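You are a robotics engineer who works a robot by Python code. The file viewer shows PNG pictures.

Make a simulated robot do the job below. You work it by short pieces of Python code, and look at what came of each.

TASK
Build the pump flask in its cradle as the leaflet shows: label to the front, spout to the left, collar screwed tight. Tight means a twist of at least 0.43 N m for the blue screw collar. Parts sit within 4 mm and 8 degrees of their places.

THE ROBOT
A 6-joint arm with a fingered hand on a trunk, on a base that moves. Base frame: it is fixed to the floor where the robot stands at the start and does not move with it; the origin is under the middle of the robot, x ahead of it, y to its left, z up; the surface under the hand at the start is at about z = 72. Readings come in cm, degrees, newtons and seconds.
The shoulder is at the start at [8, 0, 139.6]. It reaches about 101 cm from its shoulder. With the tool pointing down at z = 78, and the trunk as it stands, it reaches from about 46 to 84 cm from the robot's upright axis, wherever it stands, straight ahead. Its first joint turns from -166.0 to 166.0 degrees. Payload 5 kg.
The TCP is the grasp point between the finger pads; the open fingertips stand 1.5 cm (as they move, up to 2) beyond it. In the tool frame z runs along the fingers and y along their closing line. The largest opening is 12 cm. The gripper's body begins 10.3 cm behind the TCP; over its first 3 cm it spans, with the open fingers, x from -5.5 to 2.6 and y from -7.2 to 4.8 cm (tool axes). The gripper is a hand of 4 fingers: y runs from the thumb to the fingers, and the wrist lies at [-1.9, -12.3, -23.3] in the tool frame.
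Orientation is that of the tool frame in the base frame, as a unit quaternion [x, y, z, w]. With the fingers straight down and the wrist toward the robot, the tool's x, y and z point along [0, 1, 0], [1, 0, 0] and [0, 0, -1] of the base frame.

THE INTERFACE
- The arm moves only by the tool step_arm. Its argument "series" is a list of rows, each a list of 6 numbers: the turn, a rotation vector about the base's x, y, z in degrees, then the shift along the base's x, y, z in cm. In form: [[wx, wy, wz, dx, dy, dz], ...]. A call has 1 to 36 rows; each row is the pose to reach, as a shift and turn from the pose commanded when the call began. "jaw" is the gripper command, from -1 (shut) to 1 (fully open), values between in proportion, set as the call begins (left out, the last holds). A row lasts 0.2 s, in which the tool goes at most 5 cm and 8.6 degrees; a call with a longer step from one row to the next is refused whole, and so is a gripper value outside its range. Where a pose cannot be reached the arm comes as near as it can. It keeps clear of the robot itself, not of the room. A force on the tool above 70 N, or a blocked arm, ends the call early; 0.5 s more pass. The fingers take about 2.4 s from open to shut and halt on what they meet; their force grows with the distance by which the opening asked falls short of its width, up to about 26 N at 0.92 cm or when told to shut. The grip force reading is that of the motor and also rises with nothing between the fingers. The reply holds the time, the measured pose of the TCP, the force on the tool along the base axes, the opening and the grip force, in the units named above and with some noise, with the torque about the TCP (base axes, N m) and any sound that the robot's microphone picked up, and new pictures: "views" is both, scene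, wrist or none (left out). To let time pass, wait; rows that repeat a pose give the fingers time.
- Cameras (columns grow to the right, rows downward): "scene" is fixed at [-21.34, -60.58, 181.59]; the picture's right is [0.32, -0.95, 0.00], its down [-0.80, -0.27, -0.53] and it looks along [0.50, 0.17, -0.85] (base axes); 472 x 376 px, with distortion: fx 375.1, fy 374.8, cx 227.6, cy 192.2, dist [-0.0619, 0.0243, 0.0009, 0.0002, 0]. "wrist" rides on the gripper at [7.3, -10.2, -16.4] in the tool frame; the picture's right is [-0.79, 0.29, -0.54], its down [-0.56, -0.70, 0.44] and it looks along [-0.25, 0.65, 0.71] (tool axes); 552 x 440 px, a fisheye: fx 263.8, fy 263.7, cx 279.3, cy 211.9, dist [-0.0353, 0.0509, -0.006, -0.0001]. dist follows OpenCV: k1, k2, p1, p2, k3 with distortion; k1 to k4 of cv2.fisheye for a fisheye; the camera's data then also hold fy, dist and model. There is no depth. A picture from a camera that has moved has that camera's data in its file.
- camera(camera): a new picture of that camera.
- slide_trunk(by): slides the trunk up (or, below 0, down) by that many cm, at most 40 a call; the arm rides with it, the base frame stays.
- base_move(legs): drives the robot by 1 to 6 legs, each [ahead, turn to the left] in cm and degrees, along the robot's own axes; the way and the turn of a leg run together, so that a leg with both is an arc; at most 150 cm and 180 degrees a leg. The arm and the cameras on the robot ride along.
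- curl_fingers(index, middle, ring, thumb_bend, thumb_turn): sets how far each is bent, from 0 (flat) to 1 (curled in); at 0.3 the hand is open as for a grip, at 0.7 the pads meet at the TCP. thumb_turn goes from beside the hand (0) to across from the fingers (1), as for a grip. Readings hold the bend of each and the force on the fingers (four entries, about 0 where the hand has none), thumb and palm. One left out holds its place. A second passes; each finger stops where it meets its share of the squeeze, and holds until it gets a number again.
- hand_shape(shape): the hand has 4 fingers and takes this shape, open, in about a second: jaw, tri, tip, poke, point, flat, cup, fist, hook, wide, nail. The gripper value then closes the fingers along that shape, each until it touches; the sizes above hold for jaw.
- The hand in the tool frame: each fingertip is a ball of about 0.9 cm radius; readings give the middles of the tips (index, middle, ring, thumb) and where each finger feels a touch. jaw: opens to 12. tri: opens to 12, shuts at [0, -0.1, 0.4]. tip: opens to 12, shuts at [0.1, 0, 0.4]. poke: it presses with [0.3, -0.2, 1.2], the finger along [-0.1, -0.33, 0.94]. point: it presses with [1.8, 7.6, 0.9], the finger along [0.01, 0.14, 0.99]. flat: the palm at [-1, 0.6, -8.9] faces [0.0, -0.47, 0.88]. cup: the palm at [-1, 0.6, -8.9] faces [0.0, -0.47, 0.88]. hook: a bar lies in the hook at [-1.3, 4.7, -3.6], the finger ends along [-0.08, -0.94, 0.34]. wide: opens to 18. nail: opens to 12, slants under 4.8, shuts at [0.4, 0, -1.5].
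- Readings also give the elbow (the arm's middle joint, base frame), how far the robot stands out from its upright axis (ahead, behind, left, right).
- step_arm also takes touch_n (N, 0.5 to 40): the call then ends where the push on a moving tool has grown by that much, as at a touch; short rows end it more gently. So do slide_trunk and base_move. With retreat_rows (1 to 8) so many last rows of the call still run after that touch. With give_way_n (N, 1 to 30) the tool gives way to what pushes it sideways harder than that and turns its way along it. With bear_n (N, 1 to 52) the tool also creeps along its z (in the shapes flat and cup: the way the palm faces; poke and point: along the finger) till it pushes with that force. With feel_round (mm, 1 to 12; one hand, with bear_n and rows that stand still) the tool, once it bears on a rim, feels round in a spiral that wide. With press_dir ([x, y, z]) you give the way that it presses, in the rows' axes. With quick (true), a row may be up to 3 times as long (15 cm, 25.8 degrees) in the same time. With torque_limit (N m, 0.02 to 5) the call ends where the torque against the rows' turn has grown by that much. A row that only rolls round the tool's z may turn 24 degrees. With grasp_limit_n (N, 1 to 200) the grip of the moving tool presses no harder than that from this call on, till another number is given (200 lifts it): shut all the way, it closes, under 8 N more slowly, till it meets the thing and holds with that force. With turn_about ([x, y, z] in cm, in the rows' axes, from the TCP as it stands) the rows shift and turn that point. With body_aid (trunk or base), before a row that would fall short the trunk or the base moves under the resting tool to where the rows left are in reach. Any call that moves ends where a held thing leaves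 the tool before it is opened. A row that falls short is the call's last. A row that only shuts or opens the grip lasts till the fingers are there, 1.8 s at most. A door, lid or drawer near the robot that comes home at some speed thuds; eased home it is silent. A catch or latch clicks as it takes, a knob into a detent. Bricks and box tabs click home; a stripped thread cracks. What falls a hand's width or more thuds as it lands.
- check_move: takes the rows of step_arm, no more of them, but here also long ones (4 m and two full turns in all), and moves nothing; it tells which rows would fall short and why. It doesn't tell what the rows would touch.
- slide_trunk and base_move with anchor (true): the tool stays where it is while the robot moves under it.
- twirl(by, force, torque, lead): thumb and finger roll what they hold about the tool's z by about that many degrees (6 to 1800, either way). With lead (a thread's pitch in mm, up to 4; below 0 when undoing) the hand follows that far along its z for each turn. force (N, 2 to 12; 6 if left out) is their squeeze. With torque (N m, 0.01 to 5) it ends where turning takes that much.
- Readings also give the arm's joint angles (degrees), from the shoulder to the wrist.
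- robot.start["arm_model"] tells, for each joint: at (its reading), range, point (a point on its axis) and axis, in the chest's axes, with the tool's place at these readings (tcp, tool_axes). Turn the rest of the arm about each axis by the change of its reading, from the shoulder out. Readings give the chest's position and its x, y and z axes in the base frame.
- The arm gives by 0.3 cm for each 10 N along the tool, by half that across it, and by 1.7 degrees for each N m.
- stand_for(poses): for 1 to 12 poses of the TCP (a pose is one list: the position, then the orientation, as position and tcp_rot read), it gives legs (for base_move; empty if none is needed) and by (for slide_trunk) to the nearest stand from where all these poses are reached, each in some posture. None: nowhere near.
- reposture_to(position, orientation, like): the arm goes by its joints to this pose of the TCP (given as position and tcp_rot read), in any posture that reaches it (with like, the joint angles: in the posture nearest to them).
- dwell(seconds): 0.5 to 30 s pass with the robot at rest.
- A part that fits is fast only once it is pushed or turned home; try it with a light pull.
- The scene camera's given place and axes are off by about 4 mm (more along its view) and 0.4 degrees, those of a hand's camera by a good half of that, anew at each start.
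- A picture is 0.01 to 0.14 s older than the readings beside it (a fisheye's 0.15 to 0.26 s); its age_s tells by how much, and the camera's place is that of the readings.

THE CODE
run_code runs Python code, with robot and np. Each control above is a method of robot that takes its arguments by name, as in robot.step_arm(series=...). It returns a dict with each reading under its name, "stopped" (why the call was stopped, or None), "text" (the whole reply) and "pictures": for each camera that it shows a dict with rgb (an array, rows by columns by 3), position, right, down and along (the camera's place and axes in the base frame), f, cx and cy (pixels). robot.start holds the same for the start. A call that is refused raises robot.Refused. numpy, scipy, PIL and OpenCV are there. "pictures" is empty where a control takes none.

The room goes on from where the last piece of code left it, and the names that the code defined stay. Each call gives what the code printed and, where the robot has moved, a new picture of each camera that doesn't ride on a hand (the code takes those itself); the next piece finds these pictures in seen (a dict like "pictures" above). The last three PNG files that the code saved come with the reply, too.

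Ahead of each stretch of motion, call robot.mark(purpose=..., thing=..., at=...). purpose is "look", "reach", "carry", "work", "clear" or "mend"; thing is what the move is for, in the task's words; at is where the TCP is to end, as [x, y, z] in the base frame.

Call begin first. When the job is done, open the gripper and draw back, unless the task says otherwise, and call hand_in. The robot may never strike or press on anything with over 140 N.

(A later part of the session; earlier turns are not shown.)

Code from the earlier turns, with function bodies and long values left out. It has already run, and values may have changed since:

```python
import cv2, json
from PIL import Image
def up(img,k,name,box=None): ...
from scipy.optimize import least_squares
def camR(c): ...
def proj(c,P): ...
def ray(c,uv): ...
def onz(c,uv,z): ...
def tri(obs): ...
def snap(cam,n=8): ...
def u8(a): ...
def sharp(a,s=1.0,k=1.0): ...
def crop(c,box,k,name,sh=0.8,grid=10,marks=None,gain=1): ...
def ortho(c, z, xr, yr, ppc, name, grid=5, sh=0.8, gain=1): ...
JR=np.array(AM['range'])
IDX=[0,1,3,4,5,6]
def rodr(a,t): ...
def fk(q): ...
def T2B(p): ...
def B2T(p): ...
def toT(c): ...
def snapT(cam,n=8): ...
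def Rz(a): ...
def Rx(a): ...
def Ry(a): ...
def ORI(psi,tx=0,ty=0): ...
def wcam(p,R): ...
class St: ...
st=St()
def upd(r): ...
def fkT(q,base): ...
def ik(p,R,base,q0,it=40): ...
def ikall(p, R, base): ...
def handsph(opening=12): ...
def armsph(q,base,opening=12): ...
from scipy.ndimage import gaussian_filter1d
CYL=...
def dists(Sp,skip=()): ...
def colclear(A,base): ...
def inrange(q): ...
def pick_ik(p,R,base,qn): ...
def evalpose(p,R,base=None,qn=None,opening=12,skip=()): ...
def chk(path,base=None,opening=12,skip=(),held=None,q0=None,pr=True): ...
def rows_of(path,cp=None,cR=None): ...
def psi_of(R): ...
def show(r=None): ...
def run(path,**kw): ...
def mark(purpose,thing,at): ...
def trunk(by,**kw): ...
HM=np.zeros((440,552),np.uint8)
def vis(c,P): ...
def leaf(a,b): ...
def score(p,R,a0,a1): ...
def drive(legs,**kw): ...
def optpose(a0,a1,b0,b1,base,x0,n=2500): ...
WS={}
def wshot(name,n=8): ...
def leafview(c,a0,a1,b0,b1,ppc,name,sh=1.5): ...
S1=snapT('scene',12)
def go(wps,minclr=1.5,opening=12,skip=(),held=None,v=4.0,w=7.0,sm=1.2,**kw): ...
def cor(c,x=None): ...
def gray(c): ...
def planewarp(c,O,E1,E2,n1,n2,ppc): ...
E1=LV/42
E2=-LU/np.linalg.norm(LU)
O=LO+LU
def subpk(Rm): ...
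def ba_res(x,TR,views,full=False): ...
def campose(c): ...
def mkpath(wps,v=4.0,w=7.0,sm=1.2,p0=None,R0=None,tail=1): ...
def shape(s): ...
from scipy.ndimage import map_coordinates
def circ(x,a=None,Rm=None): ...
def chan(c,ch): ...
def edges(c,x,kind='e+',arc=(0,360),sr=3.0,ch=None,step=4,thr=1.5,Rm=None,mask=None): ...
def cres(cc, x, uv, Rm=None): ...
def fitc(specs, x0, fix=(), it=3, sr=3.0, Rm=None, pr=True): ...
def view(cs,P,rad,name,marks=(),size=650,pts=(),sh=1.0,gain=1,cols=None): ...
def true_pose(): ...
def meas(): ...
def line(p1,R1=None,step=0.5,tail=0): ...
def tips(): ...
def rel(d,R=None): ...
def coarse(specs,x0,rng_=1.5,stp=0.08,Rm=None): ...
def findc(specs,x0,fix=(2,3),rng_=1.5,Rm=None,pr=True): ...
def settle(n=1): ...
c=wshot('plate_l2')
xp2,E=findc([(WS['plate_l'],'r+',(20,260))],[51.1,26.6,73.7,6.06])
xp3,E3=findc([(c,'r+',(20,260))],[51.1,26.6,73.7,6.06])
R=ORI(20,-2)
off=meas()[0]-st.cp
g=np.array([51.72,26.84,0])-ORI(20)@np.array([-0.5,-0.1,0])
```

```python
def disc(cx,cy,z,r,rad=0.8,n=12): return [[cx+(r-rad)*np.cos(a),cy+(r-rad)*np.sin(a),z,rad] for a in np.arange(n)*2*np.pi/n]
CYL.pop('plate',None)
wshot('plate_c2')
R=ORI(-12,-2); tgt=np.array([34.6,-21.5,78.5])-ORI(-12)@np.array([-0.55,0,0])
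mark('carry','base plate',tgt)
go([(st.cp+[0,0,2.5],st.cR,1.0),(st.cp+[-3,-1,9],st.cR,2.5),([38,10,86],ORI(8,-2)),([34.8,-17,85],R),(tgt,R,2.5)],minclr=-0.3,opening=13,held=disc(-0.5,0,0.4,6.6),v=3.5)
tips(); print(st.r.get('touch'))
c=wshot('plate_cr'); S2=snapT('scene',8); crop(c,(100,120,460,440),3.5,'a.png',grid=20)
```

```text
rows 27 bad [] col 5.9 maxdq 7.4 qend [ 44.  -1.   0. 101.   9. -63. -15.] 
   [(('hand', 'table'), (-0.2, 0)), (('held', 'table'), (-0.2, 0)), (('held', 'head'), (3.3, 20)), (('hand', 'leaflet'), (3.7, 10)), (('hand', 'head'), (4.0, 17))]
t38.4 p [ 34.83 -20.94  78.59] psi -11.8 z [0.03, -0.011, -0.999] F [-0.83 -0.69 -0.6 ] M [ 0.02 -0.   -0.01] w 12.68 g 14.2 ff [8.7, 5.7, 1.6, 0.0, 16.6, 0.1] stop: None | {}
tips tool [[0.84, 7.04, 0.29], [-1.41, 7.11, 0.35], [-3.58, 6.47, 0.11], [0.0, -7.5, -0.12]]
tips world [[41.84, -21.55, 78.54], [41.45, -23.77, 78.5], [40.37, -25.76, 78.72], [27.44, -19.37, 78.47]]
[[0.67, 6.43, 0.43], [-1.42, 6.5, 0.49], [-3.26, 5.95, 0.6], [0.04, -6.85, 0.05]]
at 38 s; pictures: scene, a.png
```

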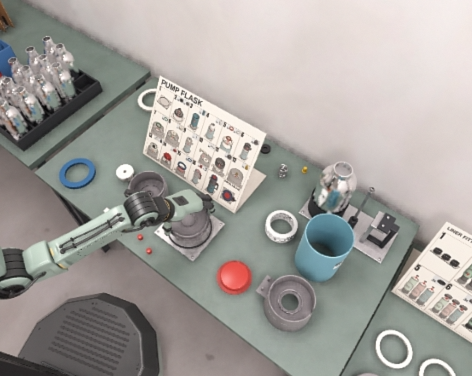

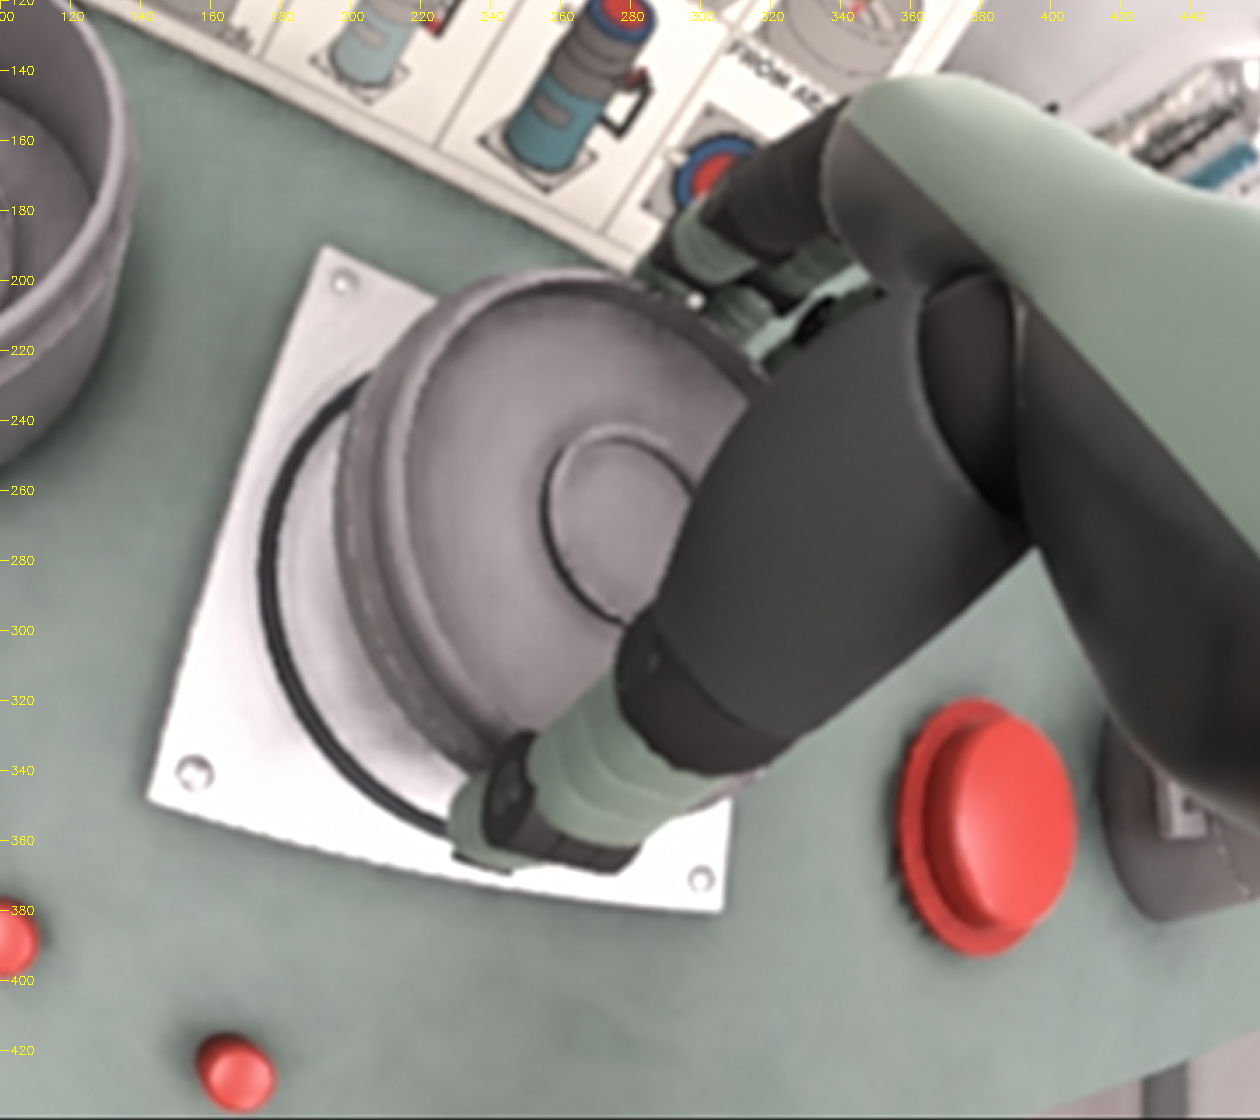

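```python
from scipy.sparse import lil_matrix
HMW=cv2.dilate(HM,np.ones((9,9))); cv2.fillPoly(HMW,[np.array([(215,330),(300,230),(400,300),(300,420),(215,420)])],1); cv2.fillPoly(HMW,[np.array([(285,200),(300,140),(350,125),(370,200)])],1)
def tracks(views,refs,masks={},ppc=20,h=24,sr=14,thr=0.88):
    PW={}
    for k,c in views.items():
        g,m,rs=planewarp(cor(c),O,E1,E2,42*ppc,30*ppc,ppc); PW[k]=(g,m,rs)
    TR=[]
    for ref in refs:
        g,m,rs=PW[ref]; me=cv2.erode(m.astype(np.uint8),np.ones((2*h+3,2*h+3)),borderValue=0)
        best=np.all([rs>=PW[k][2]*PW[k][1] for k in refs],0)
        F=cv2.goodFeaturesToTrack(cv2.GaussianBlur(g,(0,0),3),80,0.015,30,mask=(me*best).astype(np.uint8),blockSize=21)
        for x,y in F[:,0].astype(int):
            if x<h+sr or y<h+sr or x>=42*ppc-h-sr or y>=30*ppc-h-sr: continue
            ob=[(ref,proj(cor(views[ref]),O+x/ppc*E1+y/ppc*E2))]
            for k in views:
                if k==ref: continue
                g2,m2,r2=PW[k]
                if not m2[y-h-3:y+h+4,x-h-3:x+h+4].all(): continue
                sg=0.8*ppc*np.sqrt(max(1/r2[y,x]**2-1/rs[y,x]**2,1e-4))
                t=cv2.GaussianBlur(g,(0,0),sg)[y-h:y+h+1,x-h:x+h+1]
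                pk=subpk(cv2.matchTemplate(g2[y-h-sr:y+h+sr+1,x-h-sr:x+h+sr+1],t,cv2.TM_CCOEFF_NORMED))
                if pk and pk[2]>thr: ob.append((k,proj(cor(views[k]),O+(x+pk[0]-sr)/ppc*E1+(y+pk[1]-sr)/ppc*E2)))
            if len(ob)>1: TR.append(ob)
    print(len(TR),{k:sum(any(o[0]==k for o in t) for t in TR) for k in views}); return TR
def lineedges(c,A,B,kind='e',sr=4,n=30,ch=None,thr=3,mask=None):
    cc=cor(c); t=np.linspace(0.04,0.96,n); P=A+(B-A)*t[:,None]; uv=proj(cc,P); tt=proj(cc,P+(B-A)*0.003)-uv; tt/=np.linalg.norm(tt,axis=1)[:,None]
    nn=np.stack([tt[:,1],-tt[:,0]],-1); G=chan(c,ch); s=np.arange(-sr-2,sr+2.01,0.125); out=[]
    for p,n_,t_ in zip(uv,nn,tt):
        if not(6<p[0]<G.shape[1]-7 and 6<p[1]<G.shape[0]-7): continue
        if mask is not None and mask[int(p[1]),int(p[0])]: continue
        pts=p+s[:,None,None]*n_+np.array([-1,0,1.])[None,:,None]*t_
        x0,y0=max(int(p[0]-sr-8),0),max(int(p[1]-sr-8),0); sub=G[y0:int(p[1]+sr+9),x0:int(p[0]+sr+9)]
        pr=map_coordinates(sub,[pts[...,1]-y0,pts[...,0]-x0],order=3,mode='nearest').mean(1)
        f=gaussian_filter1d(pr,4,order=1)*8; f=abs(f) if len(kind)==1 else (f if kind[1]=='+' else -f)
        i=np.argmax(np.where(abs(s)<=sr,f,-1e9))
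        if f[i]>thr and f[i]>=f[i-1] and f[i]>=f[i+1]: out.append(p+s[i]*n_)
    return np.array(out).reshape(-1,2)
def lres(cc,A,B,uv):
    if len(uv)==0: return np.zeros(0)
    n=np.cross(A-cc['position'],B-cc['position']); n/=np.linalg.norm(n); return ray(cc,uv)@n*cc['f']
views={'L0':WS['L0'],'L1':WS['L1'],'L2':WS['L2b'],'ph':WS['plate_h'],'pl':WS['plate_l2'],'pc':WS['plate_cr'],'S':S1}
TR=tracks(views,('L0','L1','L2'))
for k in('L0','L1','pc','S'): findc([(views[k],'r-',(0,360),dict(mask=HMW if k!='S' else None))],[34.6,-21.5,73,7.05],rng_=1)
xc,E=fitc([(views[k],'r-',(0,360),dict(mask=HMW)) for k in('L0','L1','pc')],[34.6,-21.5,73,7.05],sr=4)
view([views[k] for k in('L0','L1','pc','S')],xc[:3],10,'a.png',marks=[circ(xc)],pts=E,size=700)
```

```text
126 {'L0': 80, 'L1': 99, 'L2': 49, 'ph': 31, 'pl': 11, 'pc': 82, 'S': 52}
circle [34.699, -21.501, 73.0, 7.05] [(25, 0.13)]
circle [34.614, -21.668, 73.0, 7.05] [(22, 0.12)]
circle [34.367, -21.338, 73.0, 7.05] [(32, 0.11)]
circle [34.132, -21.954, 73.0, 7.05] [(90, 0.13)]
circle [34.574, -21.566, 72.925, 7.023] [(24, 0.19), (22, 0.5), (31, 0.18)]
at 38 s; pictures: a.png
```

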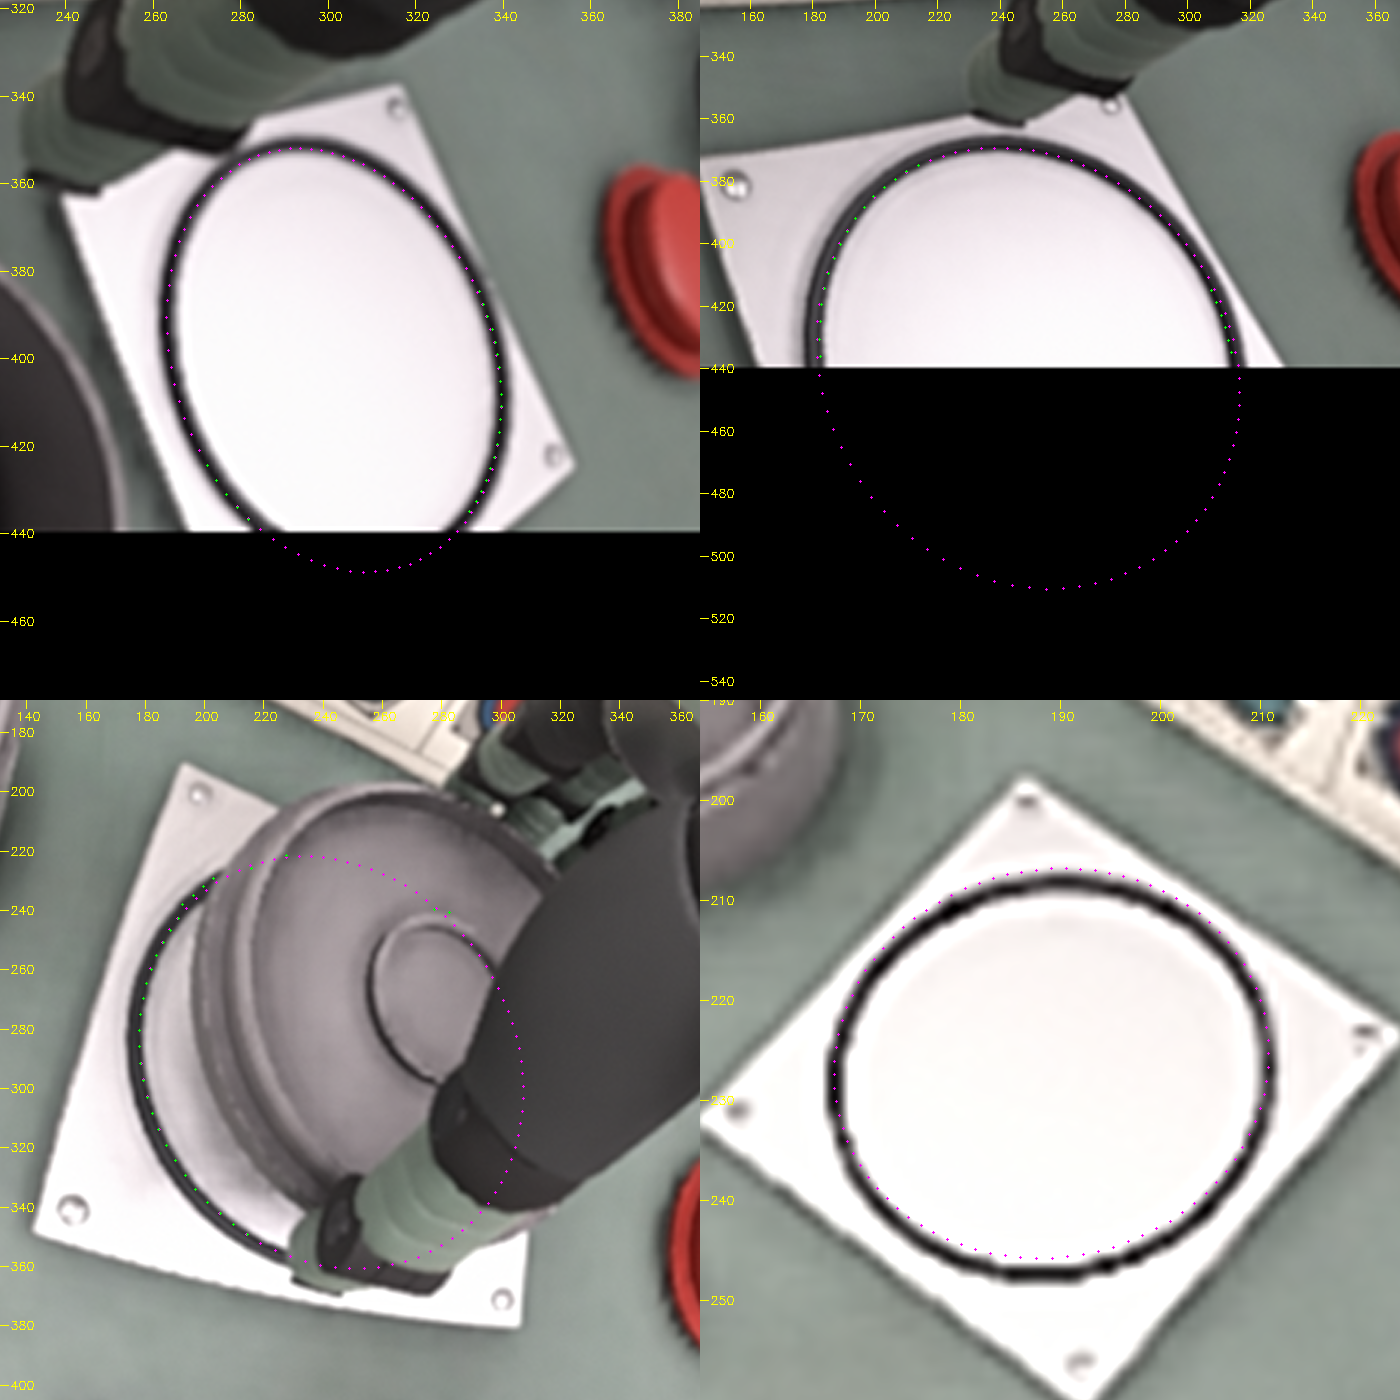

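```python
def sq(x):
    u,v,z,h,a=x; Q=np.array([[1,1,0],[1,-1,0],[-1,-1,0],[-1,1,0.]])*h@Rz(a).T+[u,v,z]; return [(Q[i],Q[(i+1)%4]) for i in range(4)]
def sqedges(c,x,sr=4,mask=None): return [lineedges(c,A,B,'e-',sr=sr,thr=12,mask=mask) for A,B in sq(x)]
SQ=np.array([34.5,-21.5,72.6,8.2,0.])
mpc=HM.copy(); cv2.fillPoly(mpc,[proj(WS['plate_cr'],circ([34.7,-21.5,78.3,7.1])).astype(np.int32)],1); mpc=cv2.dilate(mpc,np.ones((7,7)))
HMD=cv2.dilate(HM,np.ones((5,5)))
EQ={k:sqedges(views[k],SQ,sr=5 if k!='S' else 3,mask={'S':None,'pc':mpc}.get(k,HMD)) for k in('L0','L1','L2','pc','S')}
print({k:[len(e) for e in v] for k,v in EQ.items()})
wk=[k for k in views if k!='S']
def camsx(x):
    cs={}
    for k,c in views.items():
        if k=='S': cs[k]=cor(c,x[6:12])
        else: i=wk.index(k); cs[k]=cor(c,x[:6]+x[19+6*i:25+6*i])
    return cs
def trk(cs,TR):
    A=np.zeros((len(TR),3,3));b=np.zeros((len(TR),3));G={}
    for k in cs:
        ii=[(i,uv) for i,t in enumerate(TR) for kk,uv in t if kk==k]
        if not ii: continue
        I=np.array([a for a,_ in ii]);UV=np.array([a for _,a in ii]);D=ray(cs[k],UV);G[k]=(I,UV)
        wgt=(264/np.linalg.norm(leaf(0.5,0.5)-cs[k]['position']))**2
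        M=(np.eye(3)-D[:,:,None]*D[:,None,:])*wgt;np.add.at(A,I,M);np.add.at(b,I,M@cs[k]['position'])
    P=np.linalg.solve(A,b[...,None])[...,0]
    return P,{k:(proj(cs[k],P[I])-UV) for k,(I,UV) in G.items()}
def res2(x,full=False,sp=0.06,sr_=0.07):
    cs=camsx(x); P,R_=trk(cs,TR)
    RL={k:np.concatenate([lres(cs[k],A,B,e)-x[17+(k=='S')] for (A,B),e in zip(sq(x[12:17]),EQ[k])]) for k in EQ}
    if full: return P,R_,RL
    d=x[19:].reshape(-1,6)
    rob=lambda r:np.sign(r)*np.sqrt(np.log1p(r*r/4)*4)
    return np.r_[rob(np.concatenate([r.ravel() for r in R_.values()])/0.15),rob(np.concatenate(list(RL.values()))/0.25),x[:3]/0.15,x[3:6]/0.2,x[6:9]/0.4,x[9:12]/0.35,x[17:19]/0.3,(d[:,:3]/sp).ravel(),(d[:,3:]/sr_).ravel()]
x0=np.r_[np.zeros(12),SQ,0,0,np.zeros(6*len(wk))]
sol=least_squares(res2,x0); x=sol.x; sd=np.sqrt(np.diag(np.linalg.inv(sol.jac.T@sol.jac)))
for nm,sl in(('wrist',slice(0,6)),('scene',slice(6,12)),('sq',slice(12,19))): print(nm,x[sl].round(3).tolist(),sd[sl].round(2).tolist())
print(dict(zip(wk,x[19:].reshape(-1,6).round(2).tolist())))
P,R_,RL=res2(x,True);print({k:np.median(abs(r)).round(2) for k,r in R_.items()},{k:np.median(abs(r)).round(2) for k,r in RL.items()})
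```

```text
{'L0': [0, 28, 4, 16], 'L1': [17, 19, 0, 9], 'L2': [17, 2, 0, 0], 'pc': [5, 4, 30, 30], 'S': [30, 30, 30, 30]}
wrist [0.005, -0.052, -0.162, 0.201, -0.033, 0.119] [0.07, 0.1, 0.1, 0.06, 0.08, 0.06]
scene [-0.091, -0.057, -0.038, -0.241, 0.052, 0.296] [0.22, 0.24, 0.2, 0.1, 0.1, 0.08]
sq [34.471, -21.475, 72.686, 8.081, 0.101, -0.673, -0.169] [0.08, 0.09, 0.12, 0.02, 0.09, 0.11, 0.04]
{'L0': [-0.08, 0.01, -0.0, 0.05, 0.01, -0.03], 'L1': [0.03, 0.04, 0.04, 0.05, 0.03, 0.01], 'L2': [0.01, 0.01, -0.03, -0.04, -0.04, 0.06], 'ph': [0.03, -0.01, 0.06, -0.03, -0.0, 0.0], 'pl': [-0.1, 0.07, -0.01, 0.04, 0.04, -0.03], 'pc': [0.11, -0.13, -0.08, -0.04, -0.03, 0.0]}
{'L0': np.float64(0.03), 'L1': np.float64(0.02), 'L2': np.float64(0.03), 'ph': np.float64(0.04), 'pl': np.float64(0.03), 'pc': np.float64(0.04), 'S': np.float64(0.08)} {'L0': np.float64(0.07), 'L1': np.float64(0.06), 'L2': np.float64(0.13), 'pc': np.float64(0.19), 'S': np.float64(0.05)}
at 38 s; pictures: none, as the robot has not moved
```

```python
CW=x[:6].copy(); CS=x[6:12].copy(); SQ=x[12:17].copy(); LP3=P.copy(); TR0=TR; views0=dict(views)
xp,E=fitc([(WS['w0'],'r+',(0,360)),(WS['plate_h'],'r+',(0,360)),(S1,'r+',(0,360)),(WS['plate_t'],'r+',(-10,200))],[50.93,26.9,73.7,6.06],sr=2.5)
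for k in('w0','plate_h','plate_g','plate_t'): fitc([(WS[k],'r+',(-10,200))],xp,fix=(2,3),sr=2.5)
fitc([(S1,'r+',(0,360))],xp,fix=(2,3),sr=2.5)
def intool(c,P):
    p,R=campose(c); return (np.asarray(P[:3])-p)@R
c=WS['plate_c2']; x1,_=findc([(c,'r+',(20,200))],[51.7,26.8,xp[2],xp[3]],rng_=0.6); t1=intool(c,x1); print('in tool at grip',t1)
c=WS['plate_cr']; p,R=campose(c); P0=p+R@t1; x2,E=findc([(c,'r+',(-10,170))],np.r_[P0,xp[3]],rng_=0.6); t2=intool(c,x2); print('in tool now',t2)
x3,E=fitc([(c,'r+',(-10,170))],x2,fix=(3,),sr=2); print(intool(c,x3))
def touchcircle(T,r=None):
    T=np.array([t for t in T if t is not None and np.ndim(t)==1 and len(t)==3],float)
    s_=least_squares(lambda y:np.hypot(T[:,0]-y[0],T[:,1]-y[1])-(y[2] if r is None else r),[-0.4,0,abs(T[:,1]).mean()]); return s_.x
print(touchcircle(st.r['touch']))
view([c],x2[:3],9,'a.png',marks=[circ(x2)],pts=E,size=900)
```

```text
circle [50.756, 26.906, 73.912, 6.039] [(90, 0.12), (90, 0.25), (87, 0.25), (49, 0.13)]
circle [50.767, 26.923, 73.912, 6.039] [(53, 0.11)]
circle [50.722, 26.882, 73.912, 6.039] [(53, 0.08)]
circle [50.712, 26.734, 73.912, 6.039] [(52, 0.13)]
circle [50.764, 26.911, 73.912, 6.039] [(49, 0.13)]
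circle [50.892, 26.988, 73.912, 6.039] [(87, 0.12)]
circle [51.642, 26.935, 73.912, 6.039] [(41, 0.12)]
in tool at grip [-0.52 -0.01 -0.76]
circle [34.503, -21.458, 79.376, 6.039] [(38, 0.25)]
in tool now [-0.6  -0.08 -0.77]
circle [34.34, -21.409, 79.628, 6.039] [(38, 0.14)]
[-0.59 -0.24 -1.02]
[-0.52 -0.16  6.71]
at 38 s; pictures: a.png
```

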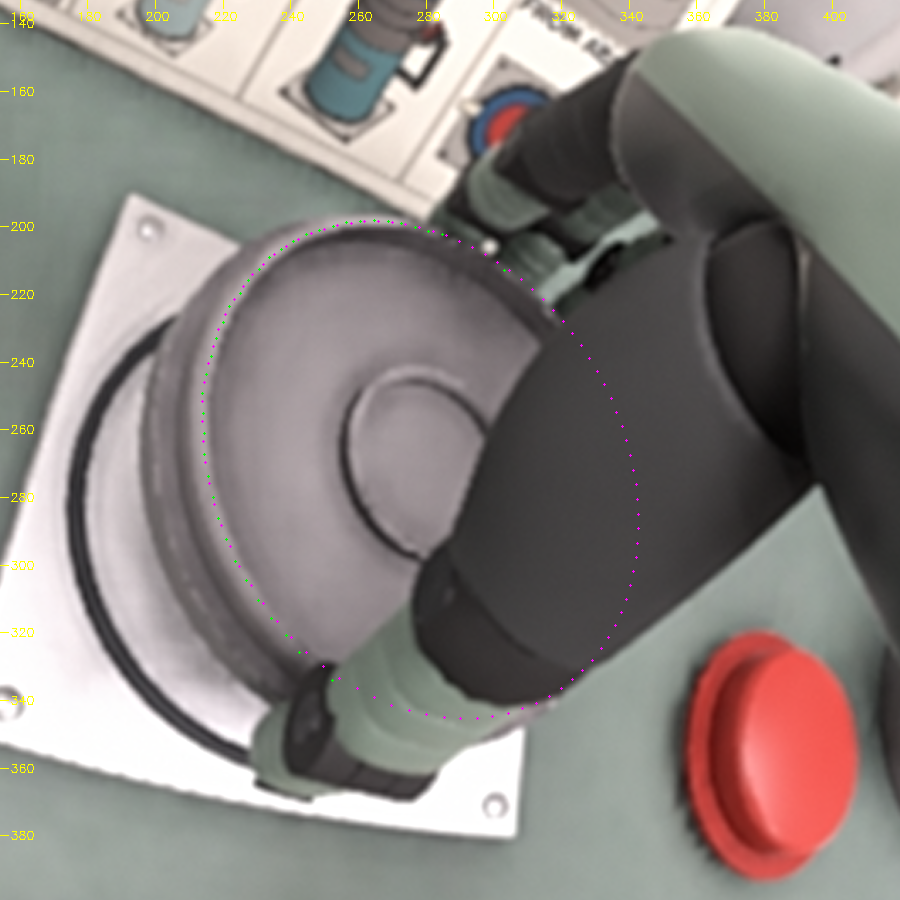

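```python
def aim(tl,P):
    # commanded TCP position that brings tool point tl to P
    p,R=meas(); return st.cp+(np.asarray(P,float)-(p+R@np.asarray(tl,float)))
def at(tl): p,R=meas(); return p+R@np.asarray(tl,float)
tl=[-0.55,-0.15,1.15]
g=aim(tl,[34.47,-21.48,73.6]); run(mkpath([(g,st.cR)],v=1.5,sm=0.8,tail=2)); print('plate bottom',at(tl))
g=aim(tl,[34.47,-21.48,73.4]); run([(g,st.cR)]+[(g-[0,0,0.2*i],st.cR) for i in range(1,7)],touch_n=3); print('plate bottom',at(tl)); tips(); print(st.r.get('touch'))
c=wshot('plate_set'); crop(c,(130,130,400,420),4,'a.png',grid=20)
```

```text
t39.9 p [ 34.46 -21.11  74.72] psi -12.0 z [0.033, -0.011, -0.999] F [ 1.01 -0.51 -0.7 ] M [0.01 0.01 0.  ] w 12.68 g 14.3 ff [8.8, 5.7, 1.6, 0.0, 16.6, 0.0] stop: None | {}
plate bottom [ 34.35 -21.63  73.62]
t41.5 p [ 34.76 -20.9   74.19] psi -12.0 z [0.033, -0.014, -0.999] F [ 1.01 -0.2   0.5 ] M [ 0.03 -0.    0.01] w 12.74 g 13.9 ff [9.7, 6.2, 1.2, 0.1, 16.7, 0.0] stop: stopped in row 5: the force on the tool changed by as much as was asked; the commanded pose now lies on the row's line, as far along as the tool got | {}
plate bottom [ 34.56 -21.39  73.06]
tips tool [[0.84, 7.04, 0.29], [-1.42, 7.24, 0.48], [-3.61, 6.49, 0.06], [-0.02, -7.46, 0.04]]
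tips world [[41.85, -21.52, 74.17], [41.58, -23.77, 74.0], [40.38, -25.75, 74.4], [27.48, -19.35, 73.9]]
[[0.72, 6.45, 0.29], [-1.43, 6.57, 0.45], [-3.38, 5.95, 0.47], [-0.02, -6.8, 0.13]]
at 41 s; pictures: scene, a.png
```

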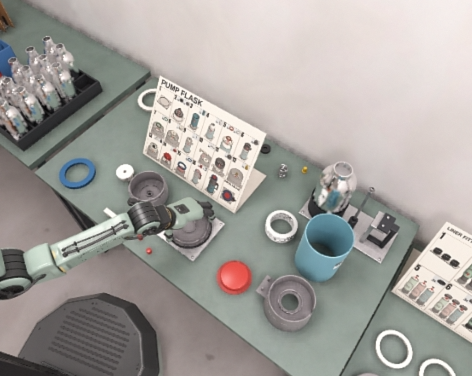

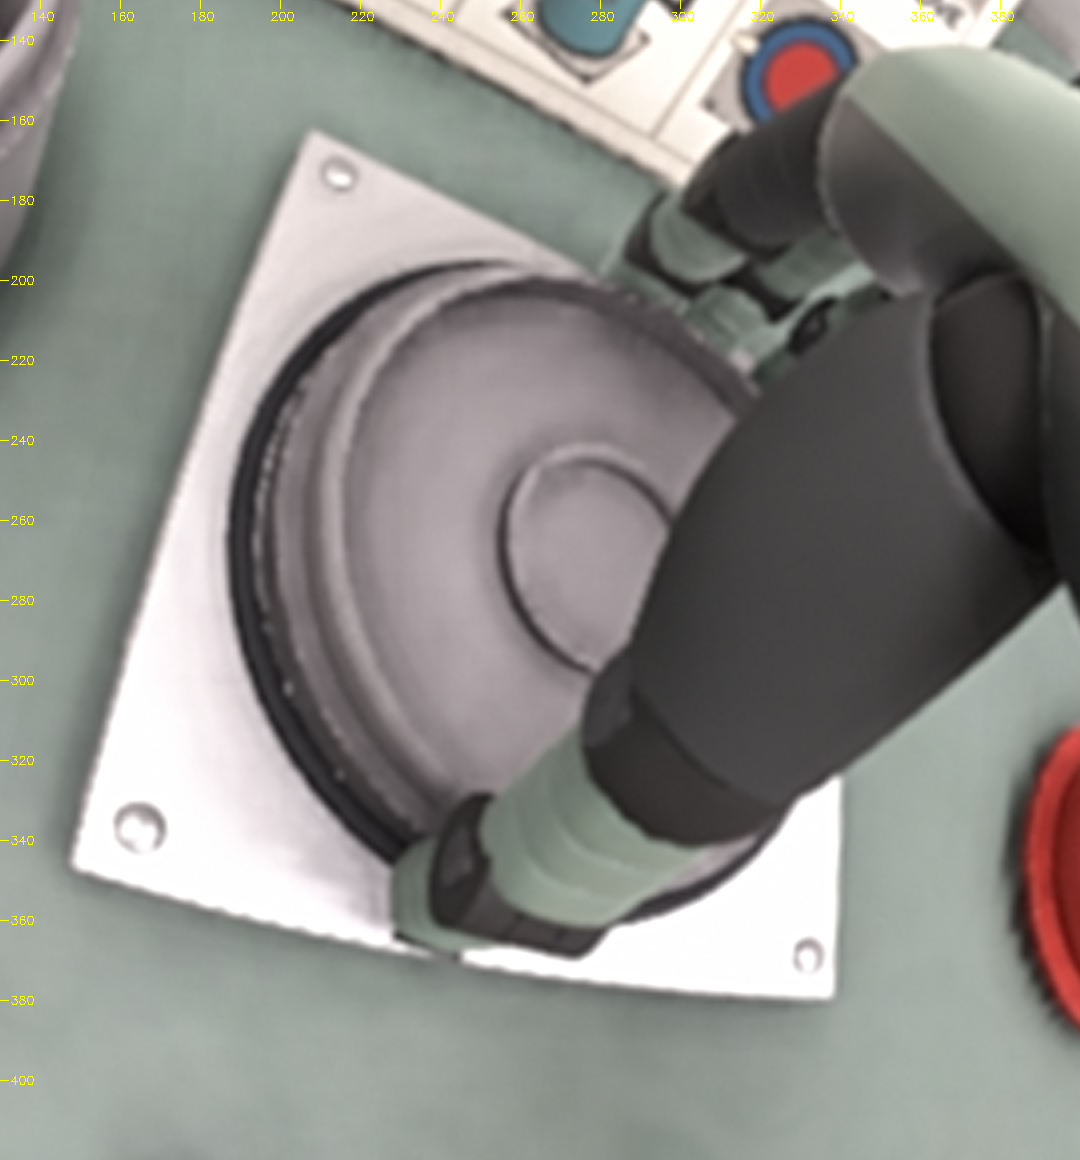

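```python
def leafobs(c,mask=None,ppc=20,h=24,sr=12):
    # match stored leaflet points in a new picture
    g2,m2,r2=planewarp(cor(c),O,E1,E2,42*ppc,30*ppc,ppc); out=[]
    for t,P in zip(TR0,LP3):
        ref,uv=t[0]; g,m,rs=PWREF[ref]; x,y=PXY[id(t)]
        if not m2[y-h-3:y+h+4,x-h-3:x+h+4].all(): continue
        sg=0.8*ppc*np.sqrt(max(1/r2[y,x]**2-1/rs[y,x]**2,1e-4))
        tp=cv2.GaussianBlur(g[max(y-60,0):y+60,max(x-60,0):x+60],(0,0),sg); oy,ox=y-max(y-60,0),x-max(x-60,0); tp=tp[oy-h:oy+h+1,ox-h:ox+h+1]
        pk=subpk(cv2.matchTemplate(g2[y-h-sr:y+h+sr+1,x-h-sr:x+h+sr+1],tp,cv2.TM_CCOEFF_NORMED))
        if pk and pk[2]>0.9: out.append(np.r_[P,proj(cor(c),O+(x+pk[0]-sr)/ppc*E1+(y+pk[1]-sr)/ppc*E2)])
    return np.array(out).reshape(-1,5)
PWREF={k:planewarp(cor(views0[k],np.zeros(6)),O,E1,E2,840,600,20) for k in('L0','L1','L2')}
PXY={}
for t in TR0:
    c=cor(views0[t[0][0]],np.zeros(6)); d=ray(c,t[0][1])[0]; n=np.cross(E1,E2); P=c['position']+d*((O-c['position'])@n)/(d@n); PXY[id(t)]=(int(round((P-O)@E1*20)),int(round((P-O)@E2*20)))
def refine(c,mask=None,sqr=True):
    Lb=leafobs(c); Eq=sqedges(c,SQ,sr=4,mask=HMD if mask is None else mask) if sqr else [np.zeros((0,2))]*4
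    def f(d):
        cc=cor(c,CW+d); rob=lambda r:np.sign(r)*np.sqrt(np.log1p(r*r/4)*4)
        return np.r_[rob((proj(cc,Lb[:,:3])-Lb[:,3:]).ravel()/0.2),rob(np.concatenate([lres(cc,A,B,e)+0.5 for (A,B),e in zip(sq(SQ),Eq)])/0.35),d[:3]/0.08,d[3:]/0.08]
    s_=least_squares(f,np.zeros(6)); d=s_.x
    c2=cor(c,d); print('refine n',len(Lb),[len(e) for e in Eq],'shift',(c2['position']-c['position']).round(2),'rot',d[3:].round(2),'rms',np.sqrt(np.mean(s_.fun**2)).round(2)); return c2
c=refine(WS['plate_set']); p,R=campose(c)
xa,E=findc([(c,'r+',(-10,170))],np.r_[p+R@[-0.55,-0.15,-0.8],6.04],rng_=0.5); xb,E=fitc([(c,'r+',(-10,170))],xa,fix=(3,),sr=2)
xo,E2_=fitc([(c,'e+',[(30,170),(205,240)])],[34.47,-21.48,72.7,7.3],fix=(2,),sr=3)
xo,E2_=fitc([(c,'e+',[(30,170),(205,240)])],[34.47,-21.48,72.7,7.3],fix=(0,1),sr=3)
print(at(tl), p+R@tl)
```

```text
refine n 66 [13, 10, 29, 30] shift [-0.12 -0.15 -0.14] rot [-0.12 -0.11  0.07] rms 0.76
circle [34.471, -21.56, 74.924, 6.04] [(39, 0.36)]
circle [34.301, -21.505, 75.209, 6.04] [(37, 0.16)]
circle [34.635, -21.671, 72.7, 7.433] [(40, 0.22)]
circle [34.47, -21.48, 73.02, 7.292] [(40, 0.22)]
[ 34.56 -21.39  73.06] [ 34.5  -21.54  72.98]
at 41 s; pictures: none, as the robot has not moved
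```

```python
mark('clear','base plate',st.cp+[0,0,10])
run([rel([0,0,0.05])]*2,jaw=0.66)
run(mkpath([rel([0,0,3]),rel([-1,0,10])],v=3,tail=2))
c=wshot('plate_done'); S3=snapT('scene',8); crop(c,(100,130,400,440),3.5,'a.png',grid=20)
c=refine(c,mask=HMW); xa,E=findc([(c,'r+',(0,360),dict(mask=HMW))],[34.47,-21.48,74.55,6.04],rng_=0.6); xb,E=fitc([(c,'r+',(0,360),dict(mask=HMW))],xa,fix=(3,),sr=2)
```

```text
t43.2 p [ 34.76 -20.9   74.17] psi -12.0 z [0.033, -0.014, -0.999] F [-0.51 -0.38  0.1 ] M [ 0.03 -0.01  0.02] w 14.81 g 0.1 ff [0.0, 0.0, 0.1, 0.0, 0.1, 0.0] stop: None | {}
t45.1 p [ 33.74 -21.04  84.09] psi -12.0 z [0.033, -0.014, -0.999] F [ 0.5  -0.57 -0.3 ] M [ 0.01 -0.01 -0.01] w 14.81 g 0.0 ff [0.0, 0.0, 0.0, 0.0, 0.1, 0.0] stop: None | {}
refine n 108 [28, 0, 15, 30] shift [-0.04 -0.05 -0.21] rot [ 0.01 -0.17  0.09] rms 0.51
circle [34.469, -21.472, 74.55, 6.04] [(49, 0.14)]
circle [34.402, -21.455, 74.724, 6.04] [(49, 0.12)]
at 45 s; pictures: scene, a.png
```

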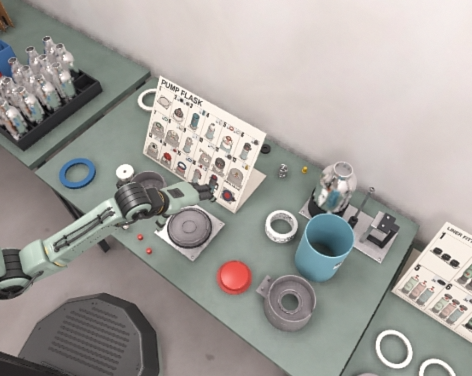

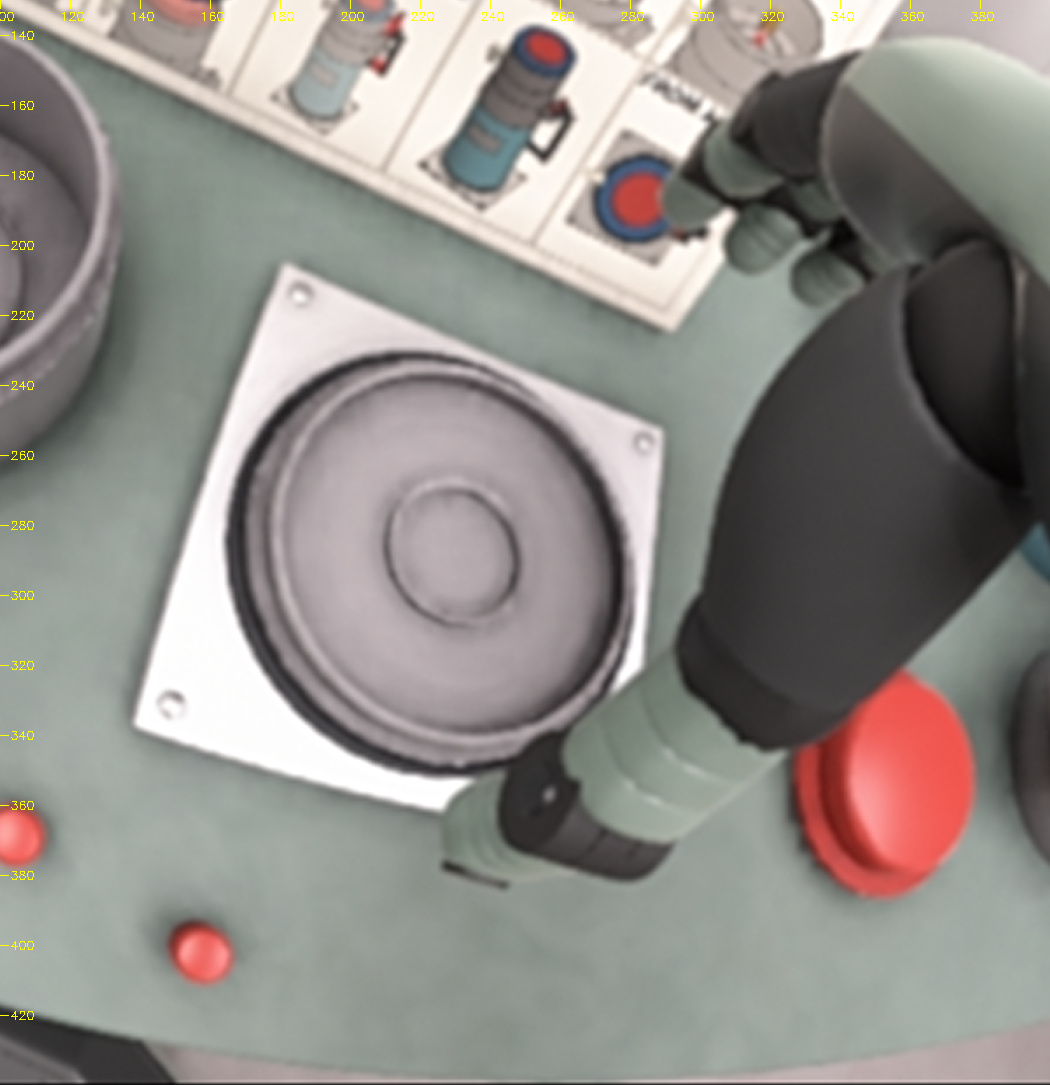

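```python
AX=np.array([34.45,-21.47])
CYL['flask']=[34.45,-21.47,7.3,74.7]
view([S3],[75.5,-23.3,72.5],5,'a.png',size=600,gain=1.5)
xq,E=findc([(S3,'e+',(150,390))],[75.5,-23.3,72.6,2.0],fix=(2,),rng_=1.5)
def legsok(b): return min(np.hypot(b[0]-22.5,b[1]-34),np.hypot(b[0]-22.5,b[1]+78))-36
def evalall(p,R,base,opening=6,skip=(),flip=None):
    L=[q for q in ikall(p,R,base) if inrange(q)]
    out=[]
    for q in L:
        A,H=armsph(q,base,opening); da=dists(A,skip);dh=dists(H,tuple(skip)+('table',))
        jm=min((q-JR[:,0])[IDX].min(),(JR[:,1]-q)[IDX].min())
        out.append(dict(q=q.round(0),arm=round(min(da.values()),1),ak=min(da,key=da.get),hand=round(min(dh.values()),1),hk=min(dh,key=dh.get),col=round(colclear(A,base),1),jm=round(jm)))
    return out
res=[]
for u in(-10,-5,0,5,10):
  for v in(-30,-35,-40,-45,-50):
    if legsok([u,v])<2: continue
    for z in(120,130,139.5,150):
      for psi in(45,60,75,90):
        for e in evalall(np.array([75.5,-23.3,73]),ORI(psi),np.array([u,v,0,z])):
            if e['q'][3]>35 and abs(e['q'][5])>20 and e['q'][5]<0: res.append((min(e['arm'],e['hand']+1),u,v,z,psi,e))
res.sort(key=lambda r:-r[0])
for r in res[:25]: print(r)
crop(WS['w0'],(180,330,440,440),5,'b.png',sh=1.5)
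```

```text
circle [76.38, -22.415, 72.6, 2.319] [(60, 0.14)]
(1.1, 0, -40, 120, 75, {'q': array([ -4.,  46.,   0.,  53.,  35., -86., -70.]), 'arm': 1.7, 'ak': 'leaflet', 'hand': 0.1, 'hk': 'wall', 'col': 8.9, 'jm': 29})
(1.1, 0, -45, 120, 75, {'q': array([ -8.,  48.,   0.,  50.,  34., -83., -67.]), 'arm': 2.5, 'ak': 'leaflet', 'hand': 0.1, 'hk': 'wall', 'col': 8.9, 'jm': 32})
(1.1, 5, -40, 120, 75, {'q': array([ -4.,  37.,   0.,  70.,  35., -93., -65.]), 'arm': 1.8, 'ak': 'leaflet', 'hand': 0.1, 'hk': 'wall', 'col': 8.5, 'jm': 22})
(1.1, 5, -40, 130, 75, {'q': array([ -4.,  36.,   0.,  55.,  35., -80., -74.]), 'arm': 1.6, 'ak': 'leaflet', 'hand': 0.1, 'hk': 'wall', 'col': 8.4, 'jm': 35})
(1.1, 10, -40, 120, 75, {'q': array([ -4.,  30.,   0.,  83.,  35., -97., -61.]), 'arm': 2.0, 'ak': 'leaflet', 'hand': 0.1, 'hk': 'wall', 'col': 8.0, 'jm': 18})
(1.1, 10, -40, 130, 75, {'q': array([ -4.,  27.,   0.,  70.,  35., -85., -70.]), 'arm': 1.8, 'ak': 'leaflet', 'hand': 0.1, 'hk': 'wall', 'col': 7.9, 'jm': 30})
(1.1, 10, -40, 139.5, 75, {'q': array([ -4.,  30.,   0.,  50.,  37., -70., -81.]), 'arm': 1.7, 'ak': 'leaflet', 'hand': 0.1, 'hk': 'wall', 'col': 8.0, 'jm': 45})
(0.8, 10, -35, 130, 75, {'q': array([  1.,  27.,   0.,  71.,  36., -88., -74.]), 'arm': 0.8, 'ak': 'leaflet', 'hand': 0.1, 'hk': 'wall', 'col': 7.9, 'jm': 27})
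(0.7, 0, -35, 120, 75, {'q': array([  1.,  46.,   0.,  53.,  36., -89., -73.]), 'arm': 0.7, 'ak': 'leaflet', 'hand': 0.1, 'hk': 'wall', 'col': 8.9, 'jm': 26})
(0.7, 5, -35, 130, 75, {'q': array([  1.,  36.,   0.,  55.,  36., -82., -78.]), 'arm': 0.7, 'ak': 'leaflet', 'hand': 0.1, 'hk': 'wall', 'col': 8.4, 'jm': 33})
(0.7, 10, -35, 139.5, 75, {'q': array([  1.,  29.,   0.,  51.,  37., -73., -85.]), 'arm': 0.7, 'ak': 'leaflet', 'hand': 0.1, 'hk': 'wall', 'col': 8.0, 'jm': 42})
(0.6, 5, -35, 120, 75, {'q': array([  1.,  37.,   0.,  70.,  36., -96., -68.]), 'arm': 0.6, 'ak': 'leaflet', 'hand': 0.1, 'hk': 'wall', 'col': 8.5, 'jm': 19})
(0.6, 10, -35, 120, 75, {'q': array([   1.,   30.,    0.,   84.,   36., -100.,  -65.]), 'arm': 0.6, 'ak': 'leaflet', 'hand': 0.1, 'hk': 'wall', 'col': 8.0, 'jm': 15})
(0.09999999999999998, -5, -35, 120, 60, {'q': array([ -0.,  50.,   0.,  45.,  32., -77., -62.]), 'arm': 0.3, 'ak': 'leaflet', 'hand': -0.9, 'hk': 'wall', 'col': 9.1, 'jm': 38})
(0.09999999999999998, -5, -40, 120, 60, {'q': array([ -4.,  51.,   0.,  44.,  31., -74., -59.]), 'arm': 0.8, 'ak': 'leaflet', 'hand': -0.9, 'hk': 'wall', 'col': 9.1, 'jm': 41})
(0.09999999999999998, -5, -45, 120, 60, {'q': array([ -8.,  52.,   0.,  41.,  30., -71., -56.]), 'arm': 1.3, 'ak': 'leaflet', 'hand': -0.9, 'hk': 'wall', 'col': 9.1, 'jm': 39})
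(0.09999999999999998, 0, -35, 130, 60, {'q': array([ -0.,  40.,   0.,  48.,  33., -71., -66.]), 'arm': 0.1, 'ak': 'leaflet', 'hand': -0.9, 'hk': 'wall', 'col': 8.6, 'jm': 44})
(0.09999999999999998, 0, -40, 120, 60, {'q': array([ -5.,  40.,   0.,  64.,  30., -82., -54.]), 'arm': 0.9, 'ak': 'leaflet', 'hand': -0.9, 'hk': 'wall', 'col': 8.6, 'jm': 33})
(0.09999999999999998, 0, -40, 130, 60, {'q': array([ -5.,  41.,   0.,  47.,  32., -68., -63.]), 'arm': 0.7, 'ak': 'leaflet', 'hand': -0.9, 'hk': 'wall', 'col': 8.6, 'jm': 45})
(0.09999999999999998, 0, -45, 120, 60, {'q': array([ -9.,  42.,   0.,  62.,  28., -80., -50.]), 'arm': 1.6, 'ak': 'leaflet', 'hand': -0.9, 'hk': 'wall', 'col': 8.6, 'jm': 35})
(0.09999999999999998, 0, -45, 130, 60, {'q': array([ -9.,  42.,   0.,  44.,  31., -64., -59.]), 'arm': 1.3, 'ak': 'leaflet', 'hand': -0.9, 'hk': 'wall', 'col': 8.7, 'jm': 42})
(0.09999999999999998, 5, -35, 120, 60, {'q': array([ -0.,  32.,   0.,  79.,  31., -90., -54.]), 'arm': 0.1, 'ak': 'leaflet', 'hand': -0.9, 'hk': 'wall', 'col': 8.2, 'jm': 25})
(0.09999999999999998, 5, -35, 130, 60, {'q': array([ -0.,  30.,   0.,  65.,  32., -77., -62.]), 'arm': 0.2, 'ak': 'leaflet', 'hand': -0.9, 'hk': 'wall', 'col': 8.1, 'jm': 38})
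(0.09999999999999998, 5, -35, 139.5, 60, {'q': array([ -0.,  34.,   0.,  43.,  36., -62., -73.]), 'arm': 0.1, 'ak': 'leaflet', 'hand': -0.9, 'hk': 'wall', 'col': 8.3, 'jm': 41})
(0.09999999999999998, 5, -40, 120, 60, {'q': array([ -5.,  33.,   0.,  78.,  30., -88., -50.]), 'arm': 1.0, 'ak': 'leaflet', 'hand': -0.9, 'hk': 'wall', 'col': 8.2, 'jm': 27})
at 45 s; pictures: a.png, b.png
```

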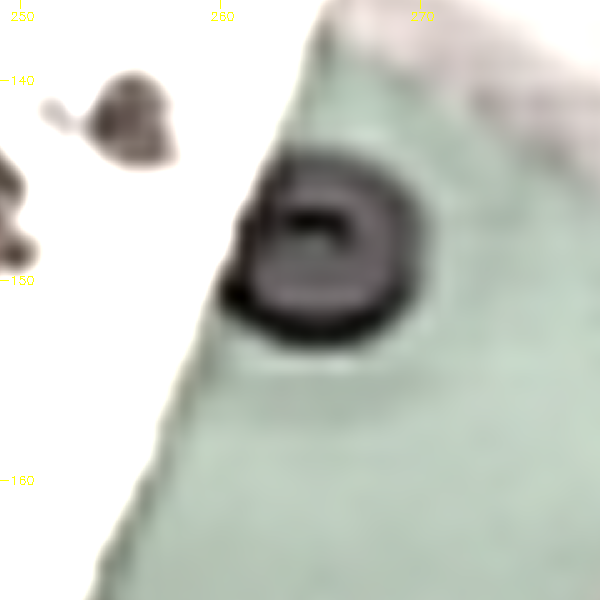

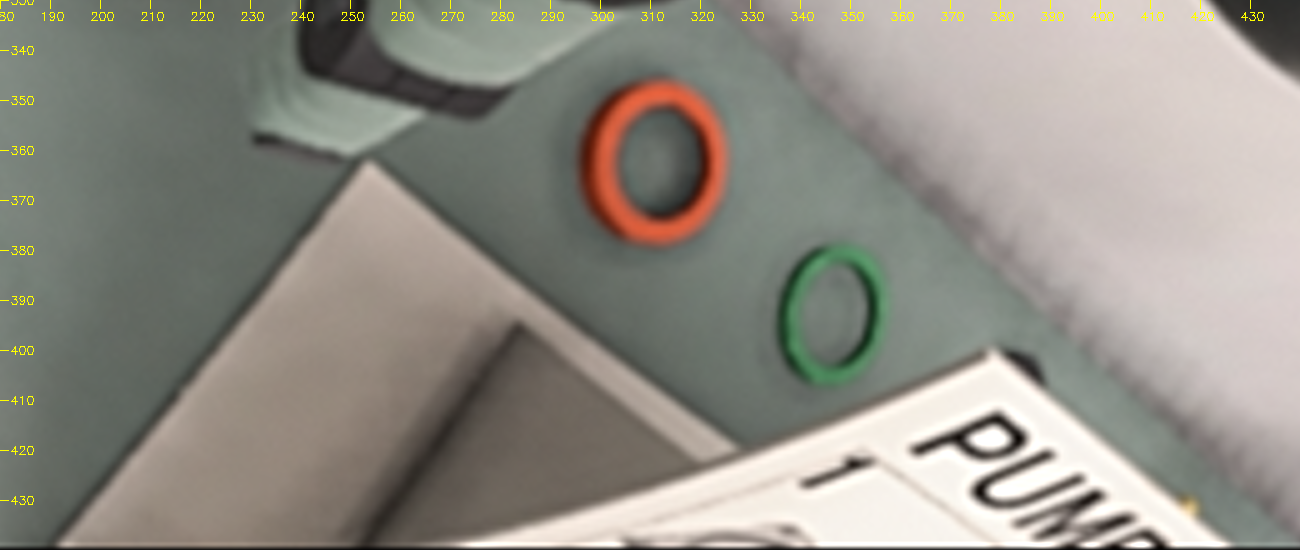

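```python
a=crop(cor(WS['w0']),(150,160,240,250),7,None,sh=1.5); b=crop(cor(WS['plate_h']),(250,90,340,180),7,None,sh=1.5)
c=crop(cor(S1),(125,55,175,105),12.6,None,sh=1.0); d=crop(cor(S1),(390,205,440,255),12.6,None,sh=1.0)
Image.fromarray(np.vstack([np.hstack([a,b]),np.hstack([c[:630,:630],d[:630,:630]])])).save('a.png')
crop(WS['L1'],(400,0,552,200),5,'b.png',sh=1.5)
c0=LP3.mean(0);_,sv,vt=np.linalg.svd(LP3-c0);print(c0,vt[2].round(4).tolist())
```

```text
[ 54.07 -11.65  83.8 ] [-0.8663, -0.0011, 0.4995]
at 45 s; pictures: a.png, b.png
```

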